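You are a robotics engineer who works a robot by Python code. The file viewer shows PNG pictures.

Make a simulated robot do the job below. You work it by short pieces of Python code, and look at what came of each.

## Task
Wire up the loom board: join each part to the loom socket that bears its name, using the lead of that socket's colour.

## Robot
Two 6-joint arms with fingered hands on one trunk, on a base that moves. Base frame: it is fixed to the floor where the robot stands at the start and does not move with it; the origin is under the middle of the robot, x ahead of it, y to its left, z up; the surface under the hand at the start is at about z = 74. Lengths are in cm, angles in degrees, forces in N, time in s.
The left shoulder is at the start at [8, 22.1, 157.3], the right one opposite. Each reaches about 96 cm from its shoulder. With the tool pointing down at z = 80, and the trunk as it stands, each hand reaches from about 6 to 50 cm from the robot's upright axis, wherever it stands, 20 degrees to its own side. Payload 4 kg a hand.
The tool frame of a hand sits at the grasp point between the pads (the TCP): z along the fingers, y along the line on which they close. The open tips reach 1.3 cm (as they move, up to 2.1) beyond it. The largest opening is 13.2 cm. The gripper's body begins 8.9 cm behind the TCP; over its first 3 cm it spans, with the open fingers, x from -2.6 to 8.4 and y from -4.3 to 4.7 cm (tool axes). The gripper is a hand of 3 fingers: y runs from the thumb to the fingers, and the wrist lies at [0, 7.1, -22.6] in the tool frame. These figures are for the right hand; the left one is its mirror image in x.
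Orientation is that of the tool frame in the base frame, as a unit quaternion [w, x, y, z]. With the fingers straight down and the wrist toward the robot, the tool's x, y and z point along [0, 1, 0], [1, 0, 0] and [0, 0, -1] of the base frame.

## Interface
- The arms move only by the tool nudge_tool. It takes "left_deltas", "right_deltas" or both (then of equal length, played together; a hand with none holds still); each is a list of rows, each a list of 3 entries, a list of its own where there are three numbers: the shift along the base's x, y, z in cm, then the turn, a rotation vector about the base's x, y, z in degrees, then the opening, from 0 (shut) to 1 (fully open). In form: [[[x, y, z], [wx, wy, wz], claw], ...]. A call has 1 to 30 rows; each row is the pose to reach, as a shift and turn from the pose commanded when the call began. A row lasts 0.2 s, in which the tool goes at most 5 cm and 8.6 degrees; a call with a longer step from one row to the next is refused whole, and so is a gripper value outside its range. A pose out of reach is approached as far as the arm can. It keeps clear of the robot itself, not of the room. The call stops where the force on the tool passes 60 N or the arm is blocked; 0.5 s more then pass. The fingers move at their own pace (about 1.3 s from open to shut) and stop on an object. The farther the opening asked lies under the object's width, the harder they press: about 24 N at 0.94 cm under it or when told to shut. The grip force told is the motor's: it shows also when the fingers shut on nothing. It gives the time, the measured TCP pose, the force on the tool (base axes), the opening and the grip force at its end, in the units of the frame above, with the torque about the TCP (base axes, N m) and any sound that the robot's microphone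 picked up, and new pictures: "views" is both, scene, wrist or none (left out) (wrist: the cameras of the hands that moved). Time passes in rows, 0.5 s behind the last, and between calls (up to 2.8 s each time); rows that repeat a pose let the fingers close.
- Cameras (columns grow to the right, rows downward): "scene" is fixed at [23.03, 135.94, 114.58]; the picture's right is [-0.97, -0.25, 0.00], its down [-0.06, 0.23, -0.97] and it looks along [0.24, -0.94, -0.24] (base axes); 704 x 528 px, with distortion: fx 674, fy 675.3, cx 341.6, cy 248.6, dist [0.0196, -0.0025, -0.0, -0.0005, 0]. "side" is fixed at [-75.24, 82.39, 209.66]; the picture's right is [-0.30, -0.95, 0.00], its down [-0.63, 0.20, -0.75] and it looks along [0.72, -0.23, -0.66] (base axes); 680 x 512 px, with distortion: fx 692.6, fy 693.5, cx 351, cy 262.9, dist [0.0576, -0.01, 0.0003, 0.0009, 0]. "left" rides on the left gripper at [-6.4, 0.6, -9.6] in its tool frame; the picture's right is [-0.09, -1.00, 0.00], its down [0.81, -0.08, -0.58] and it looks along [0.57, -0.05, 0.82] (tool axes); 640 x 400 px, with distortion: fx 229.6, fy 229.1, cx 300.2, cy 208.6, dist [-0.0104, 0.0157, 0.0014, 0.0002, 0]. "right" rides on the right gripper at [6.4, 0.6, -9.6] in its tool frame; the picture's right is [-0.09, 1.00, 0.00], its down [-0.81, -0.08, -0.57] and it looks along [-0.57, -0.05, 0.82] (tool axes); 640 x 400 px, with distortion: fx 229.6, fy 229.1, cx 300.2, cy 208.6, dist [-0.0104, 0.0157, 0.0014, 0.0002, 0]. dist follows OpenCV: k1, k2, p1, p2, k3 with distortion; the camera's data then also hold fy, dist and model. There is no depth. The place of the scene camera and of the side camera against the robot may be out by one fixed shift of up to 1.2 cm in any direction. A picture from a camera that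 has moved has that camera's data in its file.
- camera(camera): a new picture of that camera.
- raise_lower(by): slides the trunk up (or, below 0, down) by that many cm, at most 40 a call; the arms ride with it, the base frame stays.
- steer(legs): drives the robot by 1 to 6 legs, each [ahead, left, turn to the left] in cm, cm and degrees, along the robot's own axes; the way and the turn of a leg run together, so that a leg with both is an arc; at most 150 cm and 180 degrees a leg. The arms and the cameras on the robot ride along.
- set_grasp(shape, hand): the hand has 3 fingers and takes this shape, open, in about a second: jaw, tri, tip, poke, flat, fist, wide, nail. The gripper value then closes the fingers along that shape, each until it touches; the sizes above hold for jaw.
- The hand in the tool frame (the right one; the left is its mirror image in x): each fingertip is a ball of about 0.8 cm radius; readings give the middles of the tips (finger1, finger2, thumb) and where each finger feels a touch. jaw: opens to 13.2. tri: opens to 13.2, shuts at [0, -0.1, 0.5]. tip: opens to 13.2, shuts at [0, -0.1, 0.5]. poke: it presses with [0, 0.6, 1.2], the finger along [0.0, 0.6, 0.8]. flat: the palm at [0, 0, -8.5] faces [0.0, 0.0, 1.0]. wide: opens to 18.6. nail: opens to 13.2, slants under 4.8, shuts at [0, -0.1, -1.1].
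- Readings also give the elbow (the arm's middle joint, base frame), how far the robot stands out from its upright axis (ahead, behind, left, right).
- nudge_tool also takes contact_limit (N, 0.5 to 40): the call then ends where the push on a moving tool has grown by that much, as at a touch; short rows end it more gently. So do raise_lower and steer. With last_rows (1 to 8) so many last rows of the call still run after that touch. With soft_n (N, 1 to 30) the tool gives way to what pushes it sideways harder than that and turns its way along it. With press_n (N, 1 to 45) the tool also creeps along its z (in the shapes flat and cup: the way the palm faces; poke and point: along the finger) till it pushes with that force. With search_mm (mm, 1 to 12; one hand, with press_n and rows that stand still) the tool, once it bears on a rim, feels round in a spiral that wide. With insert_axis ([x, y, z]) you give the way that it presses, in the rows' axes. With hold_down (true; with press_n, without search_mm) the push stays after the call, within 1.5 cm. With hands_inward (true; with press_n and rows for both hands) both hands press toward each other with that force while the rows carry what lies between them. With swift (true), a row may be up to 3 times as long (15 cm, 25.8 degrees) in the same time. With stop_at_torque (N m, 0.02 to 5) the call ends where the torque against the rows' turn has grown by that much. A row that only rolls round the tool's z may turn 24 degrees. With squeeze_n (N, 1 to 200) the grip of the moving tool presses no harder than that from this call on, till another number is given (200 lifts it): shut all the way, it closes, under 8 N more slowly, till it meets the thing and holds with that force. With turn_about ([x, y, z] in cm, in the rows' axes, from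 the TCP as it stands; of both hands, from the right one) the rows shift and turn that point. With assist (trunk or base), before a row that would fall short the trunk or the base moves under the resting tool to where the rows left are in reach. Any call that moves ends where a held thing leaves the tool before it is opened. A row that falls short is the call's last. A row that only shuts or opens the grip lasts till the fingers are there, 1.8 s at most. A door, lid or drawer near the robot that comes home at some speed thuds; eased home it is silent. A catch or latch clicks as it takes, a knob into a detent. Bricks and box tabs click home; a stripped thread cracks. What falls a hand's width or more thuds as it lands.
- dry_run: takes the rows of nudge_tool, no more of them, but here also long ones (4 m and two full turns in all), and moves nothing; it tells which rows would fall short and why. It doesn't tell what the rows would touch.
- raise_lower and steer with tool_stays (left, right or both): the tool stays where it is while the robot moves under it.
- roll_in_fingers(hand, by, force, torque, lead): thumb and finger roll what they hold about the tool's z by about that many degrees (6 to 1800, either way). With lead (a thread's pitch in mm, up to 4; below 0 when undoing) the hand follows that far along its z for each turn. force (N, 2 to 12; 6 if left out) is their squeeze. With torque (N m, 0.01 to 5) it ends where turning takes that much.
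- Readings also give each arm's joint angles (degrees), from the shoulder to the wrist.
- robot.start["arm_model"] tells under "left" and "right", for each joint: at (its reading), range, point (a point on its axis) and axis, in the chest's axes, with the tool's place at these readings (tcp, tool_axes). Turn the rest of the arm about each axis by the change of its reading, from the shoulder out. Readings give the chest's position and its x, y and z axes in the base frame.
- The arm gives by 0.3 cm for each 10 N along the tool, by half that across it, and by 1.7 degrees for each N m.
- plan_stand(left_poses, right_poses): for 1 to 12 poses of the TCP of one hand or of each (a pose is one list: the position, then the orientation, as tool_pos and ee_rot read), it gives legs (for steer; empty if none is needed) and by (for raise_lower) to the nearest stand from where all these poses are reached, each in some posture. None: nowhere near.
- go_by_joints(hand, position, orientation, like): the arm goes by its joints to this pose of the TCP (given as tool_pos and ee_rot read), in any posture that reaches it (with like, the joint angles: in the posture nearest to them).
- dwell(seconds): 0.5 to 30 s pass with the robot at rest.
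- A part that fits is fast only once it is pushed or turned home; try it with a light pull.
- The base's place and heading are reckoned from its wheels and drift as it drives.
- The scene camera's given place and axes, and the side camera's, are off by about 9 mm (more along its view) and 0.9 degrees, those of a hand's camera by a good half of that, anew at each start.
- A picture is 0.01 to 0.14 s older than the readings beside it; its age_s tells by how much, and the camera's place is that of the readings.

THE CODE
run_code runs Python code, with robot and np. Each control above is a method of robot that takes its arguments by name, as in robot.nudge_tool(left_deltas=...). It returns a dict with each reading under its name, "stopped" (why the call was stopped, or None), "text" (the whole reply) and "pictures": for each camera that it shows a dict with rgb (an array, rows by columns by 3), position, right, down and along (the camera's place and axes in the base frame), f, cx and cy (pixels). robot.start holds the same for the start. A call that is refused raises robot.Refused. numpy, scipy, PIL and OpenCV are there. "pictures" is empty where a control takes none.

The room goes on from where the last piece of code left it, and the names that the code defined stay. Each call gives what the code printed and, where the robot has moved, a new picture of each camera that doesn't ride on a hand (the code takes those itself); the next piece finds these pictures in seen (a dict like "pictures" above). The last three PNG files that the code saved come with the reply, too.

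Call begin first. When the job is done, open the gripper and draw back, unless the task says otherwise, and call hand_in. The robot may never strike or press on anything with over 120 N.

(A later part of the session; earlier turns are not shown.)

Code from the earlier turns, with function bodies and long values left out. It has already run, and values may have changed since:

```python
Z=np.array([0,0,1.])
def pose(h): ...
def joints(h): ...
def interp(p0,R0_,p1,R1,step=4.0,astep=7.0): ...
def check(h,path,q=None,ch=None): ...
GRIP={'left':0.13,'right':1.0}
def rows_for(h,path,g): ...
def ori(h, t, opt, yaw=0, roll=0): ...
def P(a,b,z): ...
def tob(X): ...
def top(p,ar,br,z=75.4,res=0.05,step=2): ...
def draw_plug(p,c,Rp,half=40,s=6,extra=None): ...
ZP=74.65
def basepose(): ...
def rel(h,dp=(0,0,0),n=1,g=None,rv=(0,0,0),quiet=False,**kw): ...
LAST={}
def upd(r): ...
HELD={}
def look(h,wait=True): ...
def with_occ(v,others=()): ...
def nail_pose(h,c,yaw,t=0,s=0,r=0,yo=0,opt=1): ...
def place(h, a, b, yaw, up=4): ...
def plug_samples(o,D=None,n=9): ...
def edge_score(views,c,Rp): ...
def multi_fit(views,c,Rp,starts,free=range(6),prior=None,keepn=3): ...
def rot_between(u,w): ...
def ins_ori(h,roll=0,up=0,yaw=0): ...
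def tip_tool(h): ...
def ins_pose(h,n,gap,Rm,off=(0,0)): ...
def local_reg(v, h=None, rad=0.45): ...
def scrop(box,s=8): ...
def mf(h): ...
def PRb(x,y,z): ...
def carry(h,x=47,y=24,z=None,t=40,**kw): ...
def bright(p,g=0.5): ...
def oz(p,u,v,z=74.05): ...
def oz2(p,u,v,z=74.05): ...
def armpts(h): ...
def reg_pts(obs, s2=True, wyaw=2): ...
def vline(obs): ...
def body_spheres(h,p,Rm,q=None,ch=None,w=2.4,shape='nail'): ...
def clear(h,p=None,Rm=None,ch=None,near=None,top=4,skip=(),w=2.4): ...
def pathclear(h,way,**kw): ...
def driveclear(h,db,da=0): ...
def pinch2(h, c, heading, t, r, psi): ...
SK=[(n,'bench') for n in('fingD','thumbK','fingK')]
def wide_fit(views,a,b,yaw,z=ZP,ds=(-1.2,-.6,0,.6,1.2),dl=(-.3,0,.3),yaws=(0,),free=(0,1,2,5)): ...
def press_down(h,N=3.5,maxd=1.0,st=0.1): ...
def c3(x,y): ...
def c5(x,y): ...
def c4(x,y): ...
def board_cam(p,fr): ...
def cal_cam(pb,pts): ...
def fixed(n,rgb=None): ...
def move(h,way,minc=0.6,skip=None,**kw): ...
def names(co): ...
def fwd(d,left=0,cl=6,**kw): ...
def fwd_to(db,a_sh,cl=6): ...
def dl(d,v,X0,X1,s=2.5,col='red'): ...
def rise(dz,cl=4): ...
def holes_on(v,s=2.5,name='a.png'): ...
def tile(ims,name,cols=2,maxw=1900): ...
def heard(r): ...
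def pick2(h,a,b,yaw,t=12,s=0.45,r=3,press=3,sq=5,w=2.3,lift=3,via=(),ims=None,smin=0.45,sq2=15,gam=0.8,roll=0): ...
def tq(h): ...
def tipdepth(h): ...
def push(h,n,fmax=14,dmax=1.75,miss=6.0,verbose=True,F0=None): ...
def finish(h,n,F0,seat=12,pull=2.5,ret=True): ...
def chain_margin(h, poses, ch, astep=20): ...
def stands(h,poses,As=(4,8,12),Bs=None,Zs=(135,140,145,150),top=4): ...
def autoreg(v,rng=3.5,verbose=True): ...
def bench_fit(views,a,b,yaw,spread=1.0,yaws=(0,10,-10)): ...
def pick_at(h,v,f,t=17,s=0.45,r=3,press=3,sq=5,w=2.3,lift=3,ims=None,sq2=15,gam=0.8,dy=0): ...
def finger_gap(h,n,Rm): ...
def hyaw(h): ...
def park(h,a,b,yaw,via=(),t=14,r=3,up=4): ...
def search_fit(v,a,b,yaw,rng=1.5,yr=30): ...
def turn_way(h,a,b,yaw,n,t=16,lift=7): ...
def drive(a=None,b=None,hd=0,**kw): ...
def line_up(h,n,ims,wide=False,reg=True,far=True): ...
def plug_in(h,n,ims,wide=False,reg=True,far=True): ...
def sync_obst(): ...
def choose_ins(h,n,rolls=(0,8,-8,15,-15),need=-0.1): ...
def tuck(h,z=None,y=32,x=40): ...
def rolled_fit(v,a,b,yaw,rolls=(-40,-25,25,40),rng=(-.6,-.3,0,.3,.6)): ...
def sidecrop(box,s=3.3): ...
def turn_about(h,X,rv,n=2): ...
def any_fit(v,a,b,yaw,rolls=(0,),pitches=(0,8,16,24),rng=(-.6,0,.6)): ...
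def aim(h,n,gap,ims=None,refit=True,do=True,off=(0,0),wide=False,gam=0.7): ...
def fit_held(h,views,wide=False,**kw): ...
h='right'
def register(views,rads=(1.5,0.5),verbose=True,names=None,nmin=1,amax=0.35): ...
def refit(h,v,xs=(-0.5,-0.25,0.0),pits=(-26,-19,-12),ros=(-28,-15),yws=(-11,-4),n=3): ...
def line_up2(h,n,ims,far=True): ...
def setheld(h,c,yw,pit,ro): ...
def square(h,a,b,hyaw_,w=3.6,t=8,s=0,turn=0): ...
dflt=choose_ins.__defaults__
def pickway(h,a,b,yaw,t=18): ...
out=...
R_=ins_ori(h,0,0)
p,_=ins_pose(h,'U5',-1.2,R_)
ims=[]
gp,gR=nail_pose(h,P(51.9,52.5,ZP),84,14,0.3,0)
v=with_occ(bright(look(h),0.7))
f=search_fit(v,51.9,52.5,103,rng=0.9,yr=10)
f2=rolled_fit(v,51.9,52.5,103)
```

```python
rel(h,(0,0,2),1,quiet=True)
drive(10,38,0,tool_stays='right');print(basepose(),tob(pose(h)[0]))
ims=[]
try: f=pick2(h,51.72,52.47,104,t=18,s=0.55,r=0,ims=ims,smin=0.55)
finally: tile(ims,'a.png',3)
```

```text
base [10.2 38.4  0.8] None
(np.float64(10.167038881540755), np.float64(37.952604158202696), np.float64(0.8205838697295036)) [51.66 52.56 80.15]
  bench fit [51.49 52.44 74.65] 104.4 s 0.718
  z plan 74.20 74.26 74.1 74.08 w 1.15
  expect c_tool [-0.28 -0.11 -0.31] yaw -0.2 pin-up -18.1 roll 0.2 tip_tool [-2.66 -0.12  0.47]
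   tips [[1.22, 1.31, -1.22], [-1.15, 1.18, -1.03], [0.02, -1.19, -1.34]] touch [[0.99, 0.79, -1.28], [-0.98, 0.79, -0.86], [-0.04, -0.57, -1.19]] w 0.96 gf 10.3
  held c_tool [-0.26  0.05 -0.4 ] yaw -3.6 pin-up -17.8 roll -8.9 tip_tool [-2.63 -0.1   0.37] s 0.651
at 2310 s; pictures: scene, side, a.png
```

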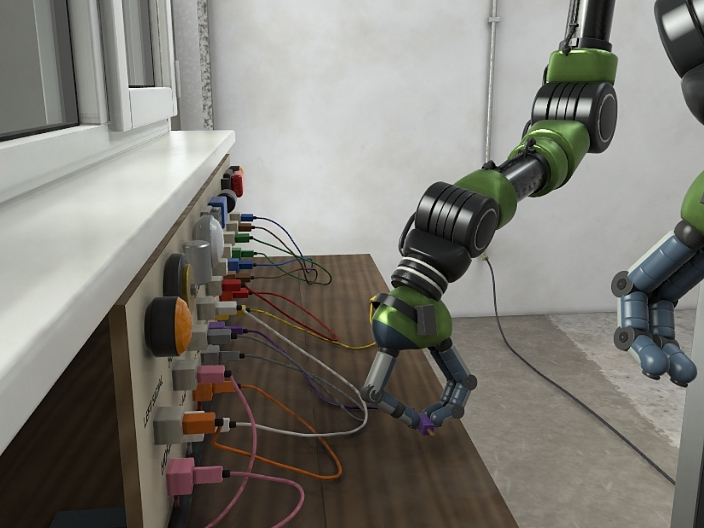

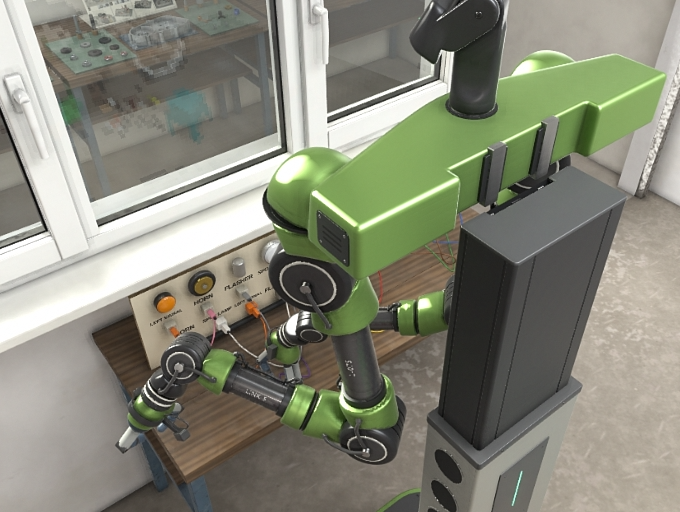

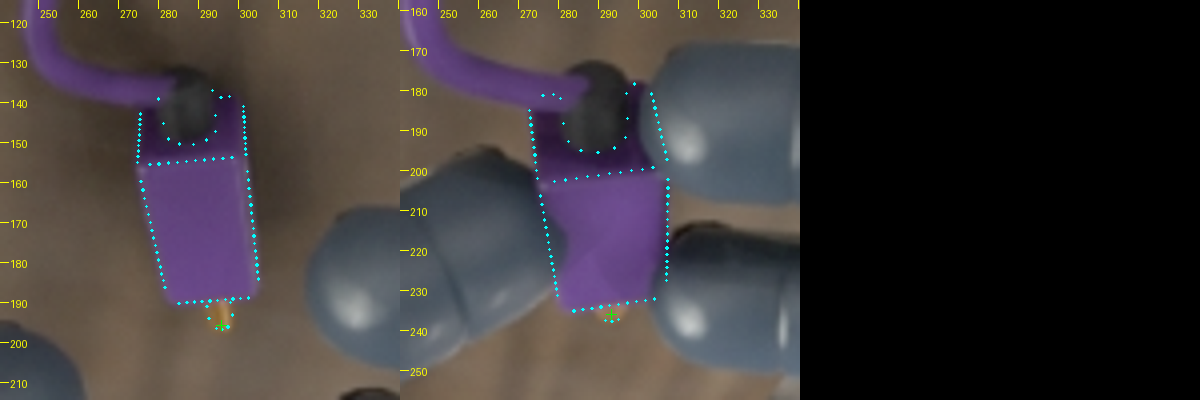

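```python
F0=mf(h)
move(h,[(P(49.5,46,79),ori(h,19,1,85)),(P(50,36,81),ori(h,20,1,55)),(P(51,26,85),ori(h,22,1,25)),(P(55,17,90),ori(h,24,1,8))],step=1.6,astep=5,quiet=True)
im1=scrop((220,220,440,440),4)
move(h,[(P(64.5,16,88.7),ins_ori(h,0,0))],step=1.2,astep=5,quiet=True)
upd(robot.dwell(seconds=0.7));print(mf(h)-F0)
v=with_occ(bright(look(h),0.7));register([v],(1.0,0.4));out=refit(h,v,n=2)
tile([im1,scrop((220,220,440,440),4)],'a.png',2)
tile([draw_plug(v,o[3]['c'],o[3]['R'],40,5) for o in out]+[holes_on(v).resize((960,600))],'b.png',3)
```

```text
[-0.33 -0.43 -0.23]
register: ['U6'] med px 0.0 inl 1 dyaw -0.0 shift [-0.28  0.03 -0.  ] ORGz -0.0
0.581 c_tool [-0.18  0.03 -0.35] yaw -5.3 pin-up -21.8 roll -13.5 tip_tool [-2.49 -0.18  0.57]
0.541 c_tool [-0.38  0.   -0.26] yaw -5.0 pin-up -27.6 roll -13.4 tip_tool [-2.58 -0.19  0.9 ]
at 2319 s; pictures: scene, side, a.png, b.png
```

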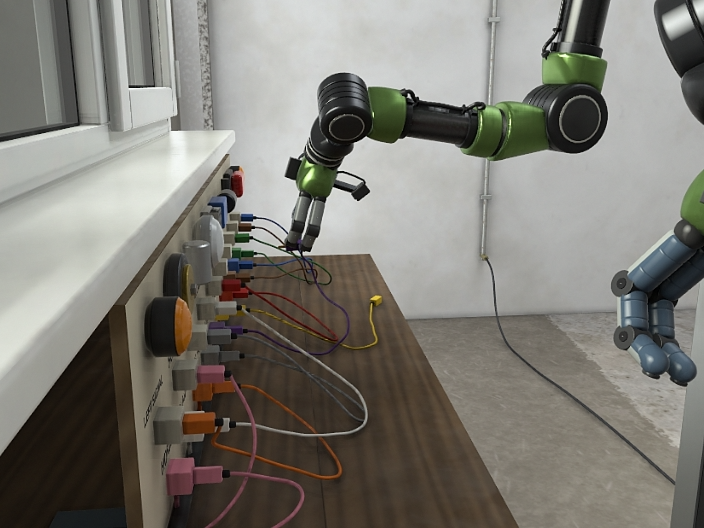

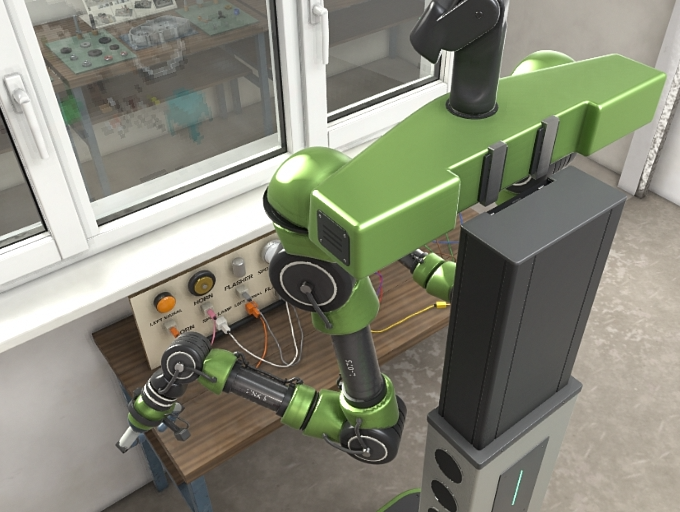

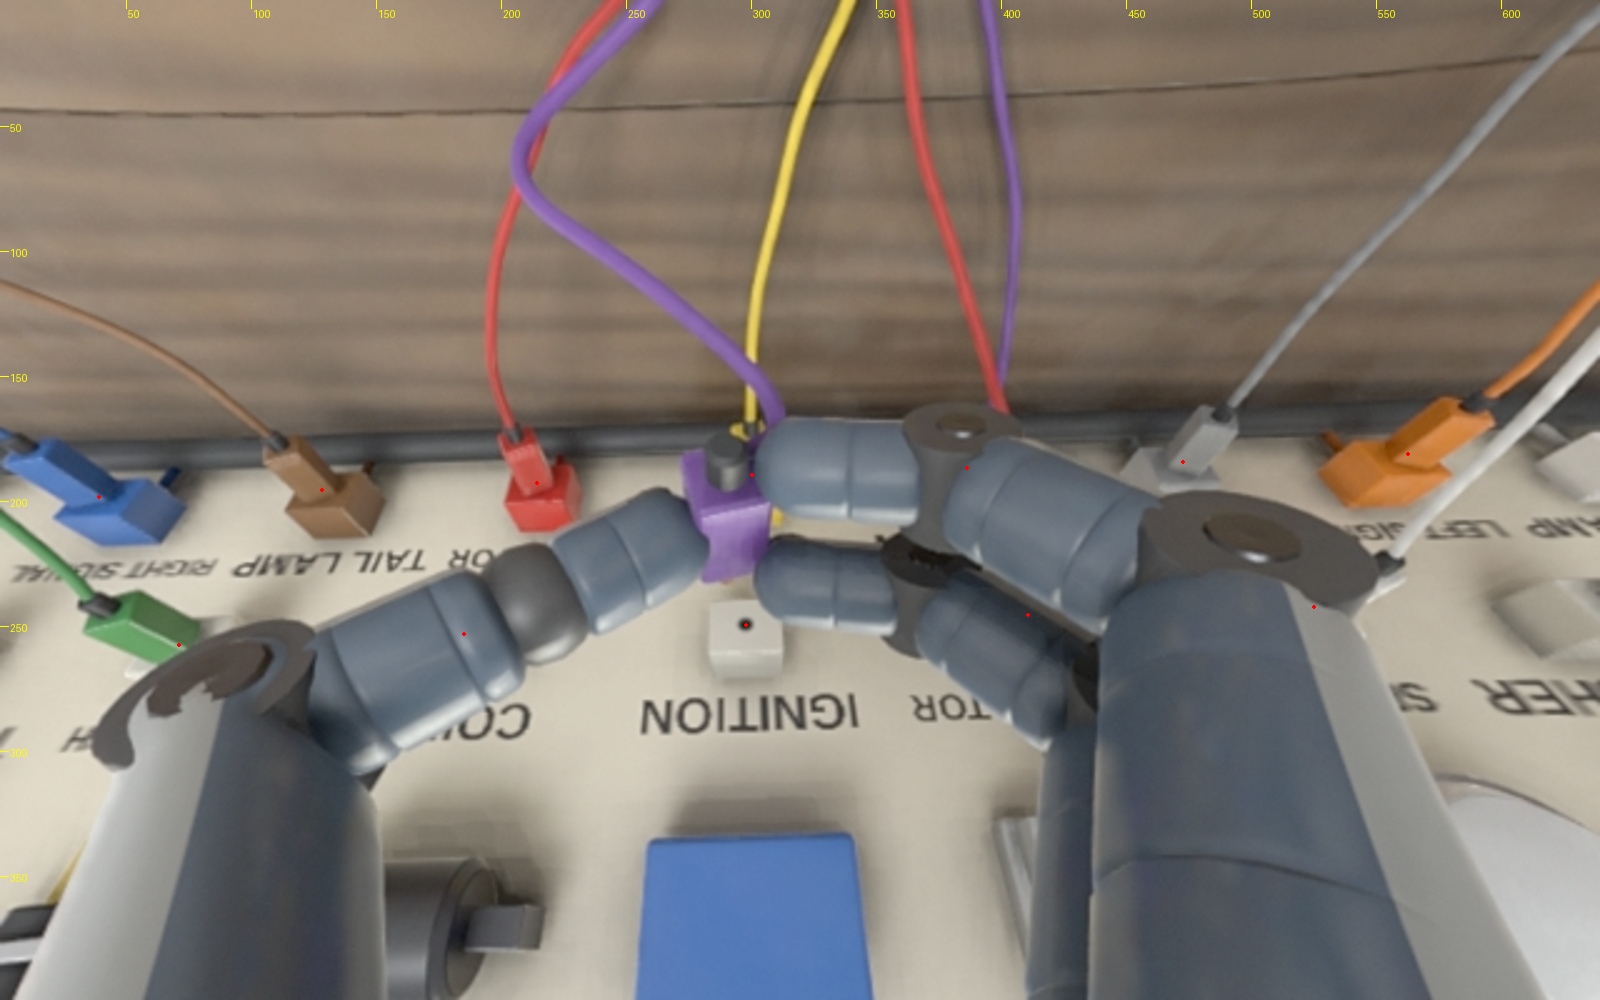

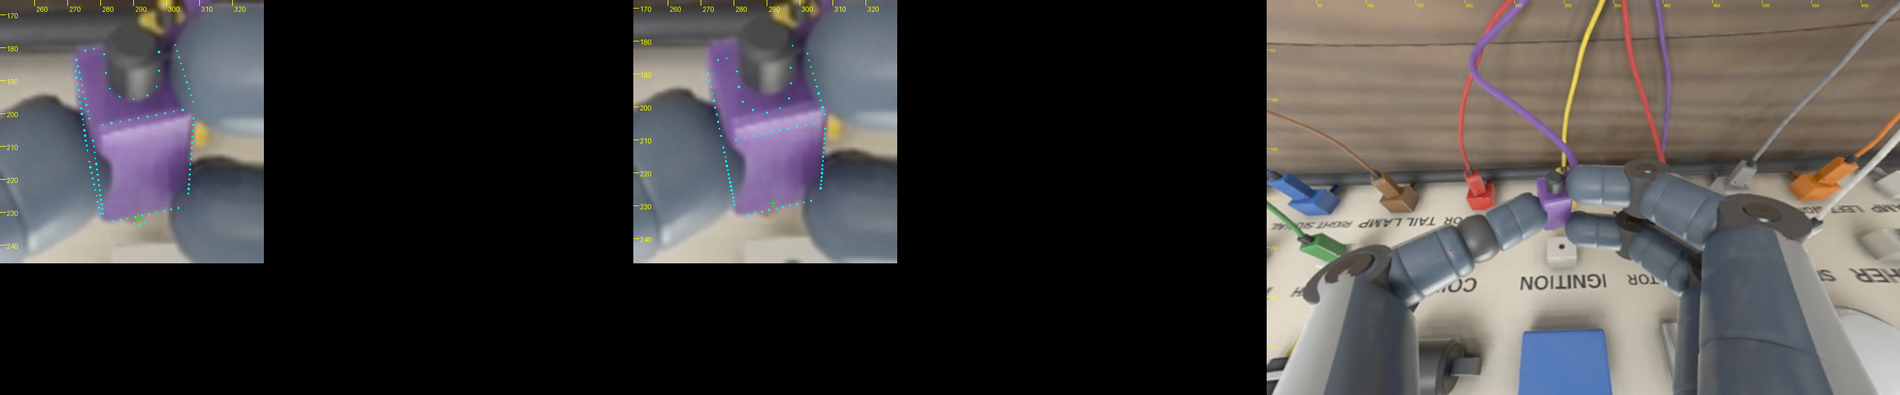

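```python
HELD[h]=out[0][2]
R_=ins_ori(h,0,0);p,_=ins_pose(h,'U6',-1.2,R_);print(clear(h,p,R_,skip=SK,top=6))
choose_ins.__defaults__=((0,),-0.45)
ims=[]
try:
    res,F0=plug_in(h,'U6',ims,reg=False)
finally:
    choose_ins.__defaults__=dflt;tile(ims,'a.png',3)
```

```text
[(('fingK', 'parts'), -0.3), (('thumbK', 'parts'), 0.2), (('fingD', 'socks'), 0.3), (('prox', 'parts'), 0.5), (('plate', 'parts'), 1.0), (('palm', 'parts'), 1.1)]
  held c_tool [-0.15  0.03 -0.4 ] yaw -5.4 pin-up -22.0 roll -14.5 tip_tool [-2.45 -0.19  0.54] s 0.579
  ins: clear -0.3 up 0.0 roll 0 margin 40 finger -0.1
  held c_tool [-0.22  0.03 -0.28] yaw -4.1 pin-up -21.7 roll -12.9 tip_tool [-2.54 -0.13  0.64] s 0.523
  holes ['U6'] shift [-0.02  0.02 -0.07] res 0.1
  hole-tip [ 2.95 -0.2   0.15] plug ypr [  1.41  -0.05 -11.12]
  ins: clear -0.3 up 0.0 roll 0 margin 38 finger -0.02
  held c_tool [-0.24  0.01 -0.16] yaw -5.9 pin-up -23.4 roll -18.3 tip_tool [-2.52 -0.23  0.83] s 0.534
  holes ['U6'] shift [-0.02  0.02 -0.06] res 0.1
  hole-tip [ 2.91 -0.11  0.34] plug ypr [ -0.24  -1.84 -15.91]
  held c_tool [-0.21  0.03 -0.29] yaw -5.0 pin-up -21.7 roll -14.3 tip_tool [-2.52 -0.18  0.63] s 0.532
  holes ['U6'] shift [-0.02  0.   -0.06] res 0.1
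  hole-tip [ 1.85 -0.06 -0.14] plug ypr [  0.64  -0.1  -12.08]
   d 1.49 F [-18.7   2.1   1.2] T [ 0.04 -0.22  0.18] heard: snap
  U6 home
  seat d 1.49 F [-18.7   2.1   1.2]; pull d 1.34 F [ 3.8  2.2 -2.2]
at 2358 s; pictures: scene, side, a.png
```

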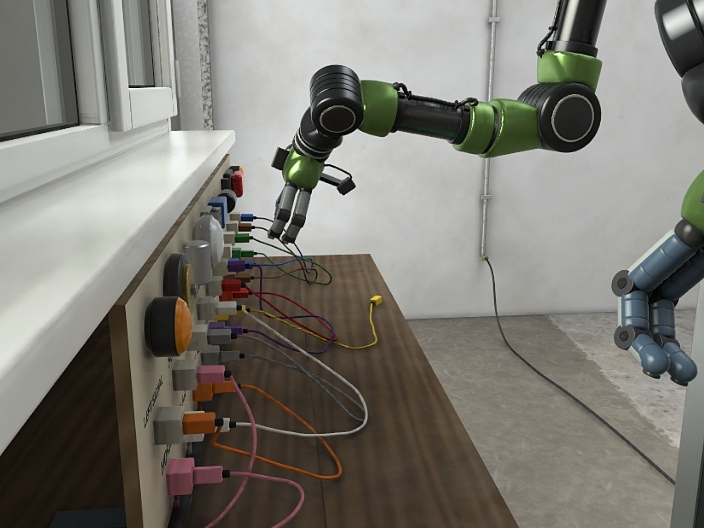

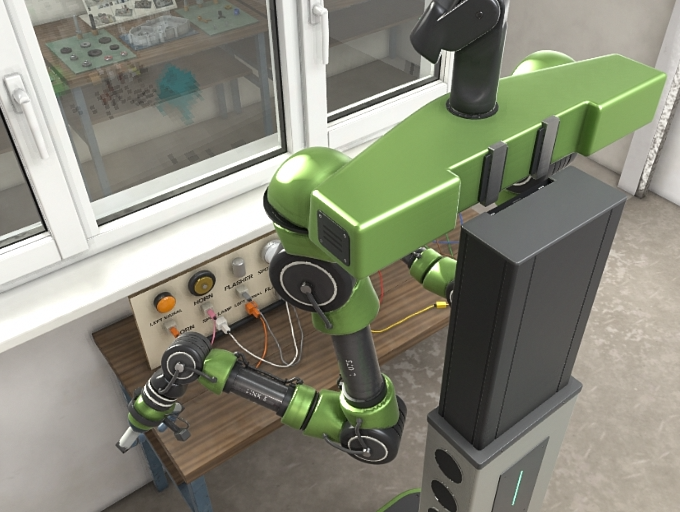

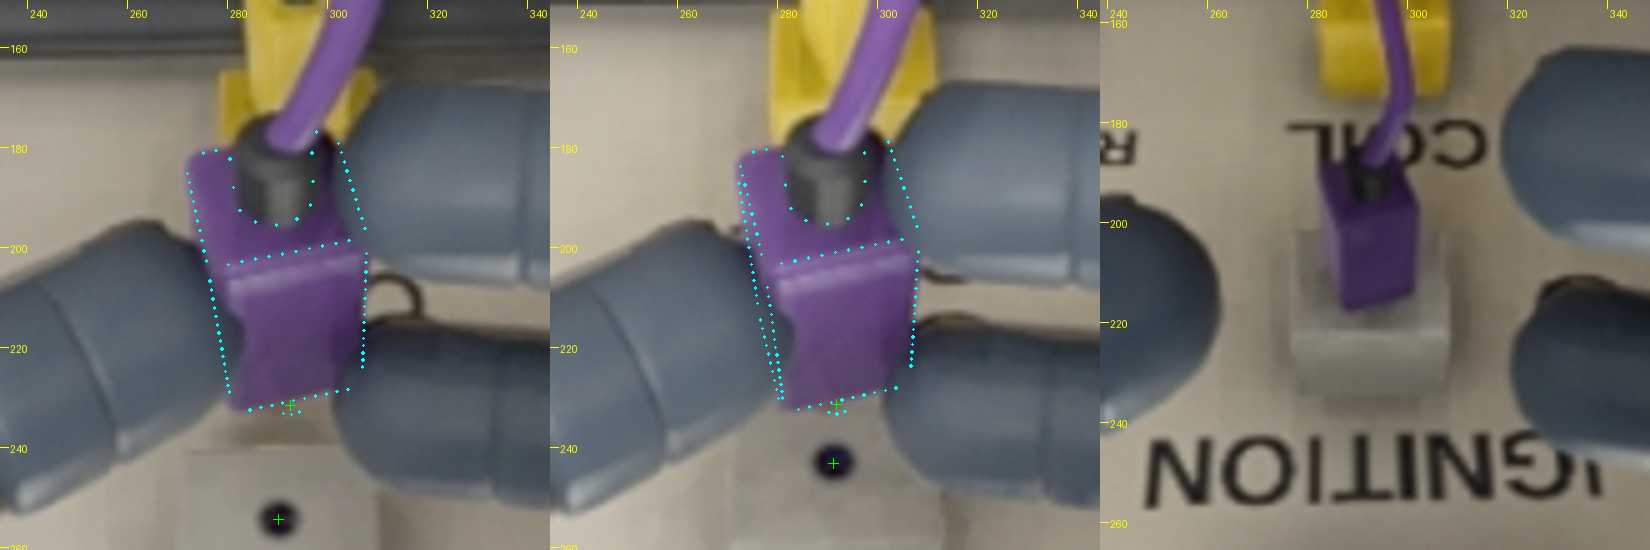

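```python
sync_obst()
move(h,[(P(58,14,94),ori(h,22,1,0))],step=3,quiet=True)
tuck('right',y=38,x=38)
h='left'
for yw in (-122,-115,-105): print(yw,stands(h,pickway(h,49.5,0.4,yw),As=(10,),Bs=(15,20,25,30,35),Zs=(146,),top=5))
print(tob(pose('right')[0]),tob(pose('left')[0]))
```

```text
-122 [(16.0, 10, 25.0, 146), (9.1, 10, 30.0, 146), (7.8, 10, 20.0, 146)]
-115 [(32.0, 10, 25.0, 146), (24.2, 10, 20.0, 146), (15.3, 10, 15.0, 146), (13.1, 10, 30.0, 146)]
-105 [(44.5, 10, 20.0, 146), (36.4, 10, 15.0, 146), (34.9, 10, 25.0, 146), (15.3, 10, 30.0, 146)]
[48.84  0.56 95.62] [43.69 84.62 96.1 ]
at 2361 s; pictures: scene, side
```

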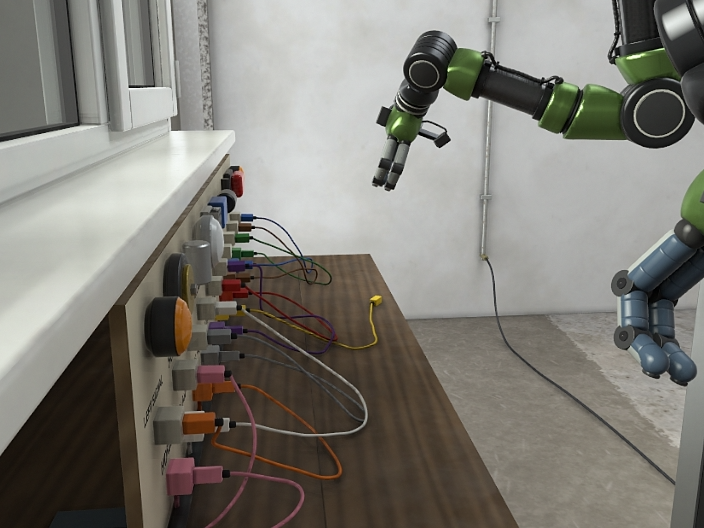

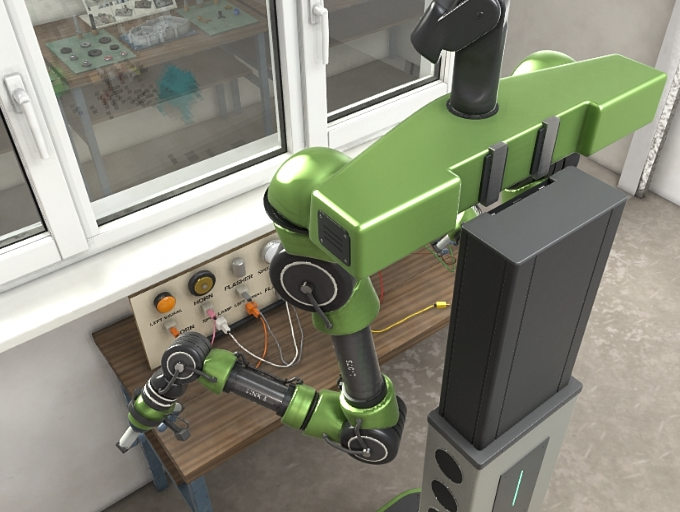

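```python
tuck('right',y=46,x=34)
drive(10,23,0);print(basepose())
gp,gR=nail_pose(h,P(49.5,0.4,ZP),-108,16,0.3,0)
move(h,[(P(50,45,95),ori(h,20,1,-5)),(P(51,25,93),ori(h,20,1,-45)),(P(50,8,88),ori(h,18,1,-85)),(gp+5*Z,gR)],step=3,quiet=True)
v=with_occ(bright(look(h),0.8));f=search_fit(v,49.5,0.4,-122,rng=1.2,yr=10)
tile([draw_plug(v,f['c'],f['R'],50,6),top(v,(44,60),(-8,10),74.6,0.03,2)],'a.png',2)
```

```text
base [ 9.8 23.8  0.6] None
(np.float64(9.764289014302843), np.float64(23.418243655854827), np.float64(0.6205881425828075))
Traceback (most recent call last):
  File "code257", line 5, in <module>
    v=with_occ(bright(look(h),0.8));f=search_fit(v,49.5,0.4,-122,rng=1.2,yr=10)
                                      ~~~~~~~~~~^^^^^^^^^^^^^^^^^^^^^^^^^^^^^^^
  File "code156", line 12, in search_fit
    f=bench_fit([v],*tob(best['c'])[:2],plug_ypr(best['R'])[0],yaws=(0,))
                         ~~~~^^^^^
TypeError: 'NoneType' object is not subscriptable
at 2366 s; pictures: scene, side
```

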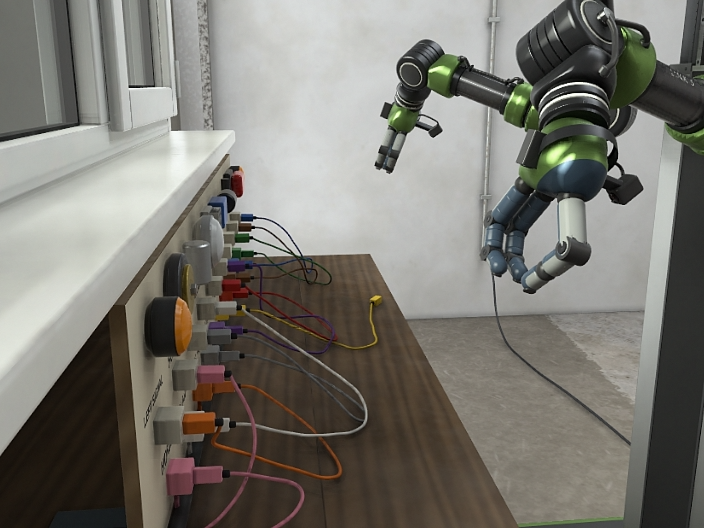

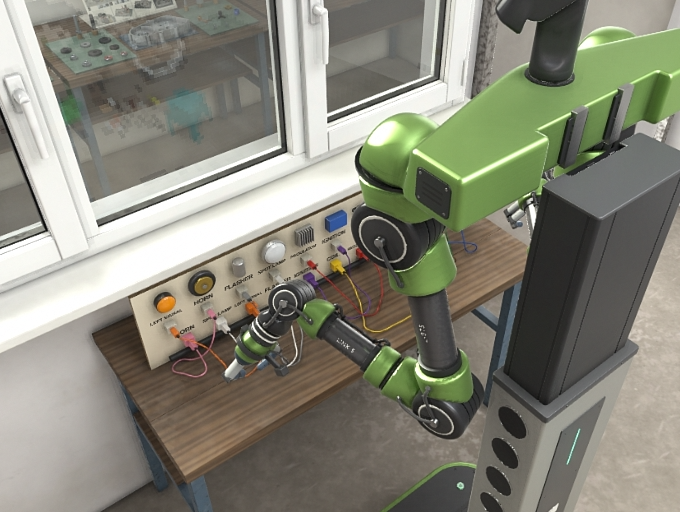

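```python
print(LAST['text'] if isinstance(LAST,dict) and 'text' in LAST else LAST)
print(tob(pose(h)[0]),joints(h))
```

```text
t: 2365.9
left_tool_pos: [24.75, 73.66, 95.63]
left_ee_rot: [-0.036, 0.963, 0.206, 0.17]
left_force: [0.6, -0.1, 0.8]
left_mean force: [-0.62, -0.18, 0.01]
left_wrist_torque: [-0.01, -0.03, 0.01]
left_width: 2.41
left_gripper_force: 0.1
left_shape: nail
left_fingertips: [[-1.23, 2.02, -1.02], [1.21, 1.99, -1.03], [-0.01, -2.06, -1.26]]
left_joint angles: [19.0, -22.8, 0.0, 131.2, -35.2, -81.4, -98.3]
left_elbow: [-6.23, 43.86, 109.25]
right_tool_pos: [48.36, -6.25, 95.89]
right_ee_rot: [0.171, -0.027, 0.985, 0.003]
right_force: [-0.6, -0.5, 0.0]
right_mean force: [-0.11, 0.18, 0.11]
right_wrist_torque: [0.01, 0.0, -0.01]
right_width: 2.31
right_gripper_force: 0.1
right_shape: nail
right_fingertips: [[1.21, 1.95, -1.08], [-1.17, 1.98, -1.13], [-0.04, -2.13, -1.17]]
right_joint angles: [36.3, -17.7, 0.0, 127.8, -30.9, -78.2, -106.8]
right_elbow: [8.82, 11.01, 109.03]
trunk travel left (down, up): [-71.0, 13.0]
robot x, y, heading: [1.52, 27.19, 17.8]
stands out: [38.6, 29.0, 44.8, 53.3]
chest position: [1.69, 27.09, 145.74]
chest axes: [[0.9521, 0.3057, -0.0007], [-0.3057, 0.9521, 0.0001], [0.0007, 0.0001, 1.0]]
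stops so far: 1, the hardest at 69 N
[45.68 60.99 95.63] [ 19.  -22.8   0.  131.2 -35.2 -81.4 -98.3]
at 2366 s; pictures: none, as the robot has not moved
```

```python
way=[(P(50,45,95),ori(h,20,1,-5)),(P(51,25,93),ori(h,20,1,-45)),(P(50,8,88),ori(h,18,1,-85)),(gp+5*Z,gR)]
cur=pose(h);path=[]
for p,Rm in way: path+=interp(cur[0],cur[1],p,Rm,3,7);cur=(p,Rm)
print(len(path),check(h,path))
r=robot.dry_run(left_deltas=rows_for(h,path[:30],GRIP[h]));print(r['text'][:1500])
```

```text
23 (np.float64(16.3), np.float64(8.7), array([ -53.81,   13.87,    0.  ,   66.28,  -18.18,  -40.18, -129.21]))
every row is in reach
left fingertips at the last pose, as now bent (base frame): [[44.3, 18.4, 79.9], [44.3, 16.1, 80.6], [48.4, 17.3, 80.3]]
at 2366 s; pictures: scene, side
```

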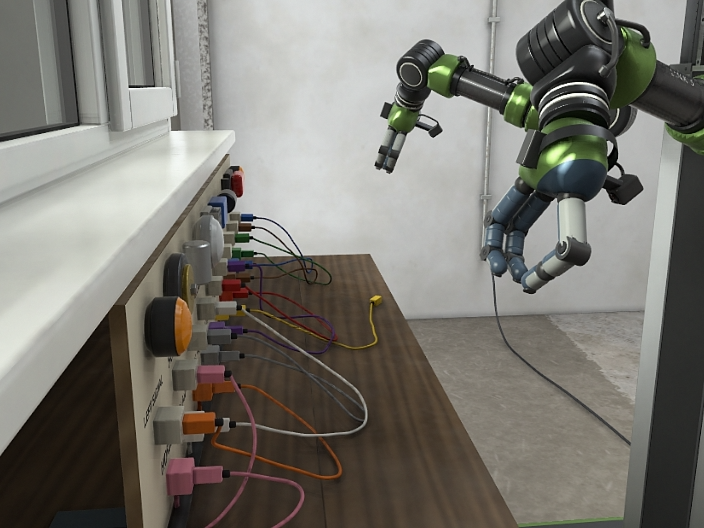

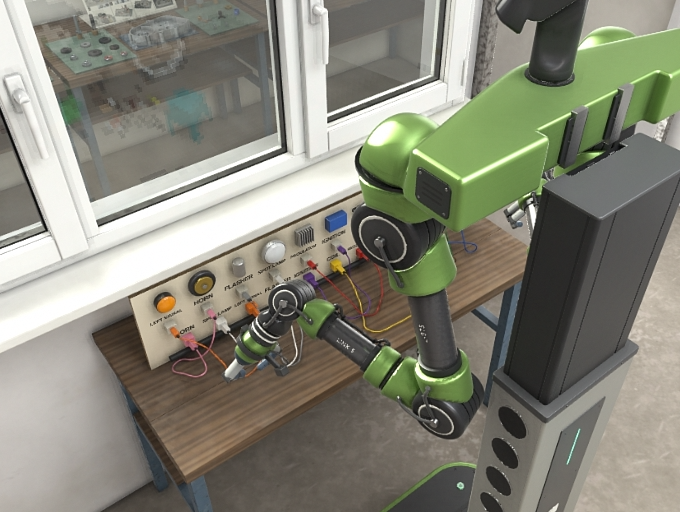

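```python
for p,Rm in way:
    r=move(h,[(p,Rm)],step=3,quiet=True)
    e=np.linalg.norm(pose(h)[0]-p);print(tob(pose(h)[0]),round(e,2),joints(h),[l for l in r['text'].split('\n') if not l.startswith(('left_','right_','chest','robot','trunk','stands'))])
    if e>1: break
else:
    v=with_occ(bright(look(h),0.8));f=search_fit(v,49.5,0.4,-122,rng=1.2,yr=10)
    tile([draw_plug(v,f['c'],f['R'],50,6),top(v,(44,60),(-8,10),74.6,0.03,2)],'a.png',2)
```

```text
[50.15 45.07 94.92] 0.18 [-16.7 -18.9   0.  127.2 -43.4 -95.7 -80.7] ['t: 2367.6', "left joints allow a turn about the tool's z of: [80.0, -30.0]", 'stops so far: 1, the hardest at 69 N']
[50.97 24.85 93.04] 0.16 [-41.7 -11.    0.  117.5 -38.5 -84.9 -90.7] ['t: 2369.8', "left joints allow a turn about the tool's z of: [70.0, -40.0]", 'stops so far: 1, the hardest at 69 N']
[50.07  7.93 88.12] 0.15 [ -52.2    2.4    0.    95.8  -27.   -63.6 -112.5] ['t: 2371.5', "left joints allow a turn about the tool's z of: [40.0, -90.0]", 'stops so far: 1, the hardest at 69 N']
[49.36  0.51 79.07] 0.15 [ -54.5   13.5    0.    67.   -18.3  -40.6 -128.6] ['t: 2373.0', "left joints allow a turn about the tool's z of: [20.0, -120.0]", 'stops so far: 1, the hardest at 69 N']
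  found [49.6   0.38 74.65] -122.7 s 0.856
at 2373 s; pictures: scene, side, a.png
```

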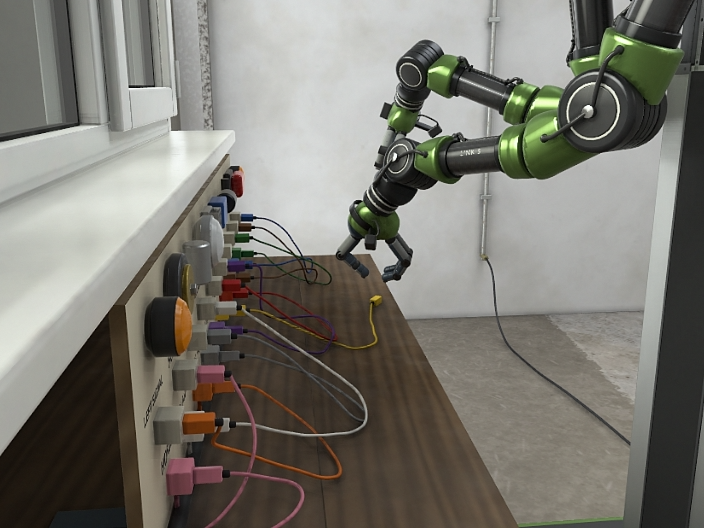

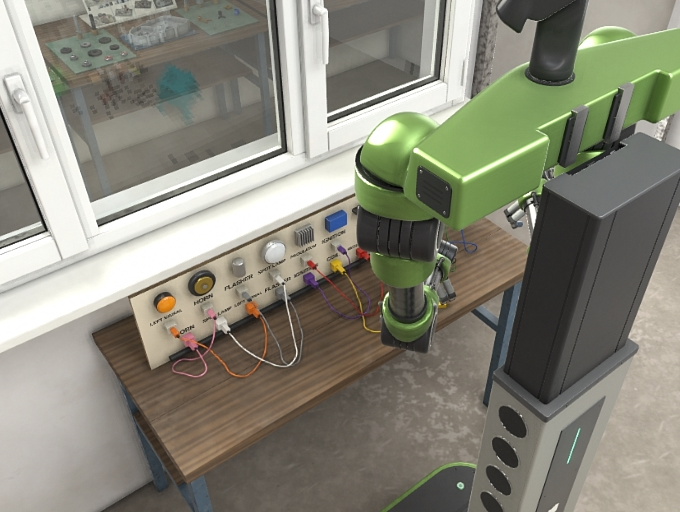

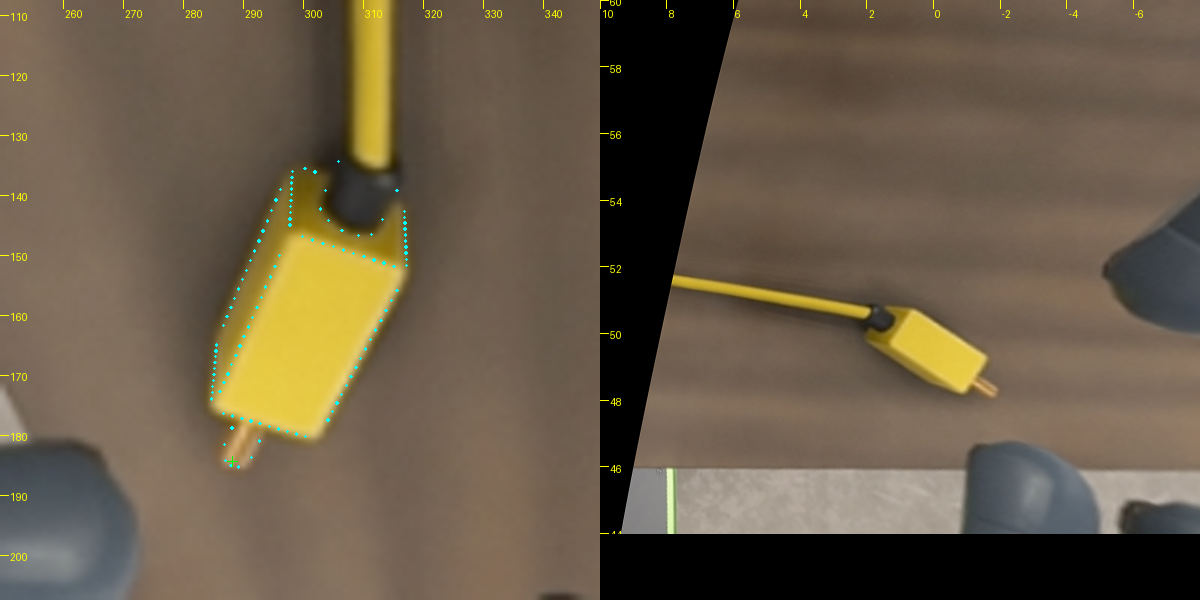

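```python
square(h,49.6,0.38,-108,w=3.2,t=10,turn=12)
gp,gR=nail_pose(h,P(49.6,0.38,ZP),-100,18,0.6,0);move(h,[(gp+3*Z,gR)],quiet=True)
v=with_occ(bright(look(h),0.8));f=search_fit(v,49.6,0.38,-102,rng=0.6,yr=20)
tile([draw_plug(v,f['c'],f['R'],50,6),top(v,(44,60),(-8,10),74.6,0.03,2)],'a.png',2)
```

```text
w 0.85
  found [49.64  0.03 74.65] -94.7 s 0.91
at 2383 s; pictures: scene, side, a.png
```

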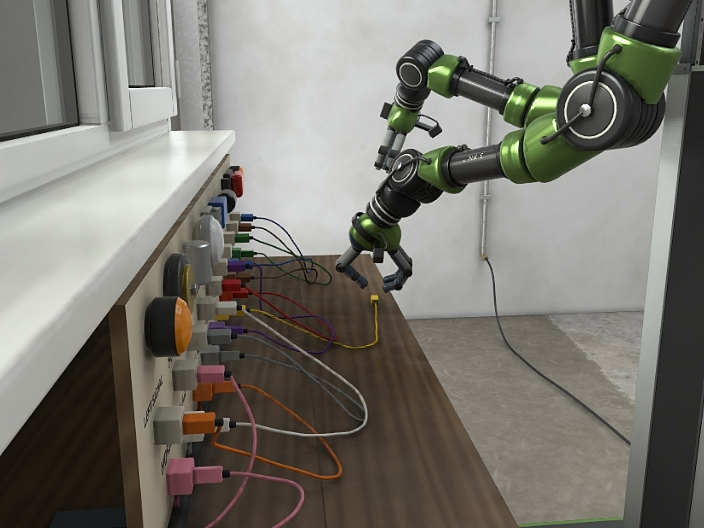

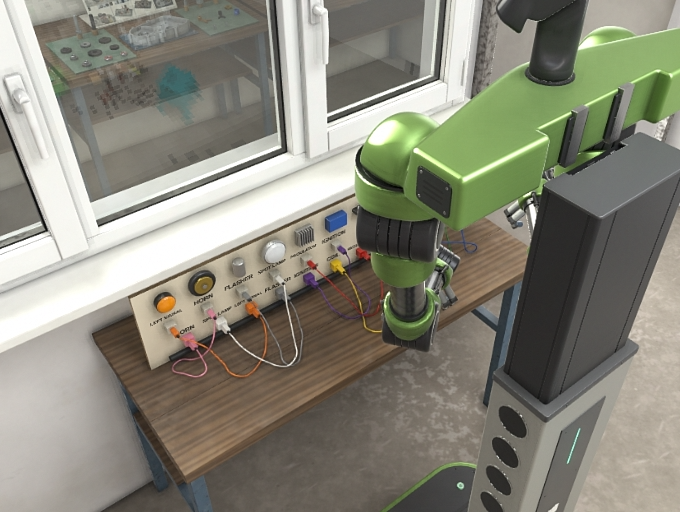

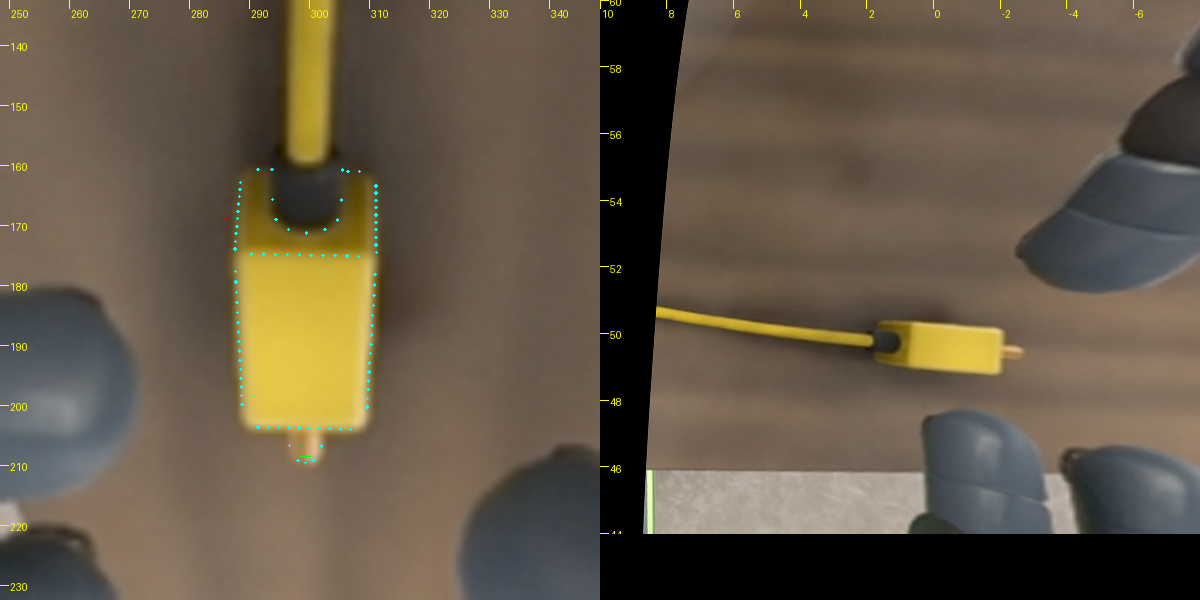

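```python
ims=[]
try: f=pick2(h,49.64,0.03,-95,t=18,s=0.6,r=0,ims=ims,smin=0.55)
finally: tile(ims,'a.png',3)
M1=(P(52,2,83),ori(h,20,1,-65));M2=(P(55,5,88),ori(h,22,1,-35));M3=(P(64,6,88.7),ins_ori(h,0,0));M4=ins_pose(h,'U7',-1.2,ins_ori(h,0,0))
for nm,W in (('pick-M1',[pose(h),M1]),('M1',[M1]),('M1-M2',[M1,M2]),('M2-ins',[M2,M3,M4]),('M1-ins',[M1,M2,M3,M4])): print(nm,stands(h,W,As=(10,),Bs=(-25,-20,-15,-10,-5,0,5,10,15,20,23),Zs=(146,),top=11))
```

```text
bench fit [49.75  0.02 74.65] -94.5 s 0.895
  z plan 74.20 74.34 74.16 74.23 w 0.93
  expect c_tool [ 0.39 -0.28 -0.34] yaw 0.3 pin-up -18.1 roll 0.4 tip_tool [ 2.76 -0.29  0.44]
   tips [[-1.21, 1.19, -1.17], [1.29, 1.15, -1.08], [0.0, -1.14, -1.29]] touch [[-0.83, 0.67, -0.46], [0.96, 0.62, -0.33], [0.11, -0.58, -0.9]] w 0.67 gf 10.6
  held c_tool [ 0.24 -0.18 -0.42] yaw 9.8 pin-up -19.7 roll 25.3 tip_tool [ 2.56 -0.58  0.43] s 0.628
pick-M1 [(50.1, 10, 15.0, 146), (48.8, 10, 10.0, 146), (48.6, 10, 20.0, 146), (47.4, 10, 23.0, 146), (38.9, 10, 5.0, 146), (26.2, 10, 0.0, 146), (10.6, 10, -5.0, 146)]
M1 [(52.7, 10, 10.0, 146), (50.1, 10, 15.0, 146), (49.2, 10, 5.0, 146), (48.6, 10, 20.0, 146), (48.3, 10, 23.0, 146), (45.2, 10, 0.0, 146), (42.3, 10, -5.0, 146), (40.4, 10, -10.0, 146), (28.5, 10, -15.0, 146), (11.9, 10, -20.0, 146)]
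M1-M2 [(37.1, 10, 0.0, 146), (36.9, 10, -5.0, 146), (34.6, 10, -10.0, 146), (32.5, 10, 5.0, 146), (28.9, 10, 10.0, 146), (28.5, 10, -15.0, 146), (26.4, 10, 15.0, 146), (24.9, 10, 20.0, 146), (24.6, 10, 23.0, 146), (11.9, 10, -20.0, 146)]
M2-ins [(34.5, 10, -25.0, 146), (33.4, 10, -20.0, 146), (33.3, 10, -15.0, 146), (28.8, 10, -10.0, 146), (24.6, 10, -5.0, 146), (21.0, 10, 0.0, 146), (18.2, 10, 5.0, 146), (16.3, 10, 10.0, 146), (12.2, 10, 15.0, 146)]
M1-ins [(28.8, 10, -10.0, 146), (28.5, 10, -15.0, 146), (24.6, 10, -5.0, 146), (21.0, 10, 0.0, 146), (18.2, 10, 5.0, 146), (16.3, 10, 10.0, 146), (12.2, 10, 15.0, 146), (11.9, 10, -20.0, 146)]
at 2393 s; pictures: scene, side, a.png
```

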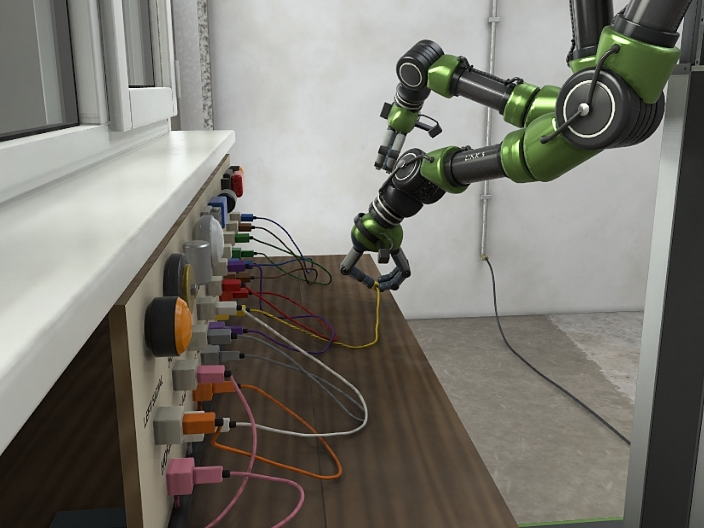

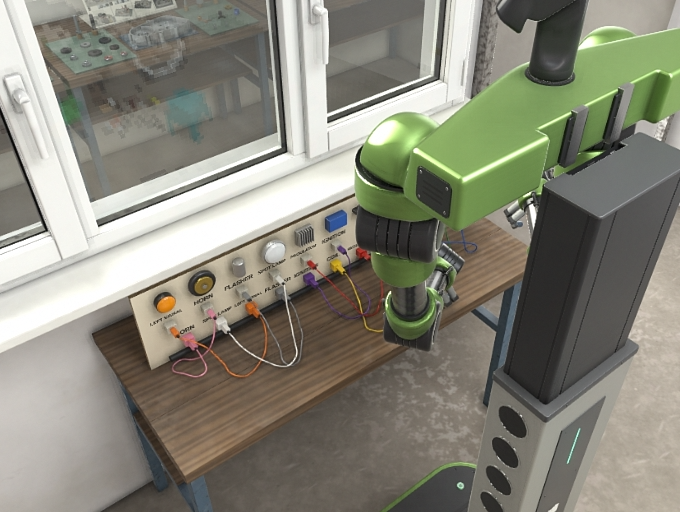

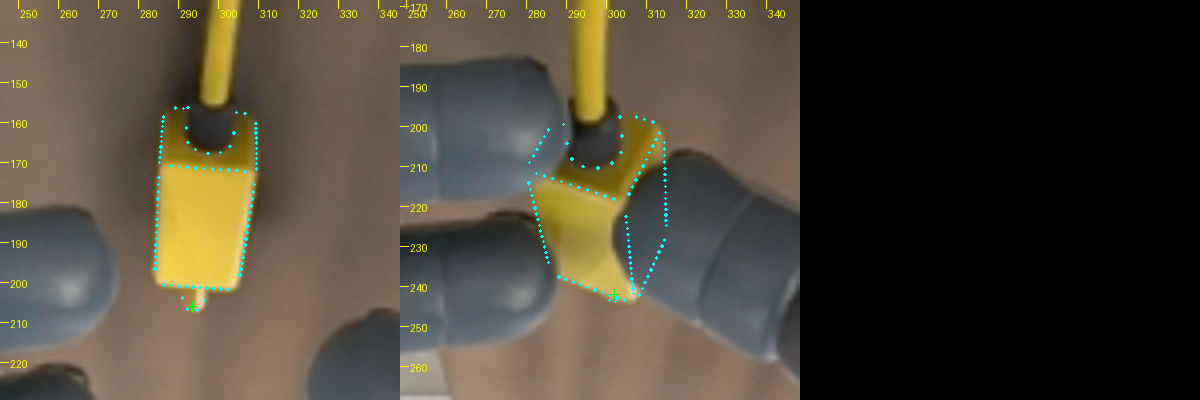

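```python
move(h,[M1],step=1.6,astep=5,quiet=True)
drive(10,-5,0,tool_stays='left');print(basepose(),tob(pose(h)[0]))
F0=mf(h)
move(h,[(P(55,5,88),ori(h,22,1,-35)),(P(60,6,89.5),ori(h,22,1,-15)),(P(64.5,6,88.7),ins_ori(h,0,0))],step=1.4,astep=5,quiet=True)
upd(robot.dwell(seconds=0.7));print(tob(pose(h)[0]),mf(h)-F0)
v=with_occ(bright(look(h),0.8));register([v],(1.2,0.4));out=refit(h,v,n=3)
holes_on(v)
tile([draw_plug(v,o[3]['c'],o[3]['R'],40,6) for o in out],'b.png',3)
```

```text
base [10.4 -4.2  0.5] None
(np.float64(10.3566853828134), np.float64(-4.934387917649034), np.float64(0.5205881425828061)) [52.08  2.12 83.17]
[64.59  6.12 88.63] [-0.32 -0.25  0.39]
register: ['U7'] med px 0.0 inl 1 dyaw 0.0 shift [ 0.02 -0.4   0.  ] ORGz 0.0
0.627 c_tool [ 0.22 -0.2  -0.38] yaw 9.0 pin-up -20.8 roll 20.0 tip_tool [ 2.53 -0.56  0.51]
0.541 c_tool [ 0.16 -0.21 -0.45] yaw 13.9 pin-up -18.9 roll 26.4 tip_tool [ 2.46 -0.78  0.36]
0.54 c_tool [-0.05 -0.03 -0.69] yaw 2.7 pin-up -22.8 roll 19.9 tip_tool [ 2.25 -0.14  0.28]
at 2406 s; pictures: scene, side, a.png, b.png
```

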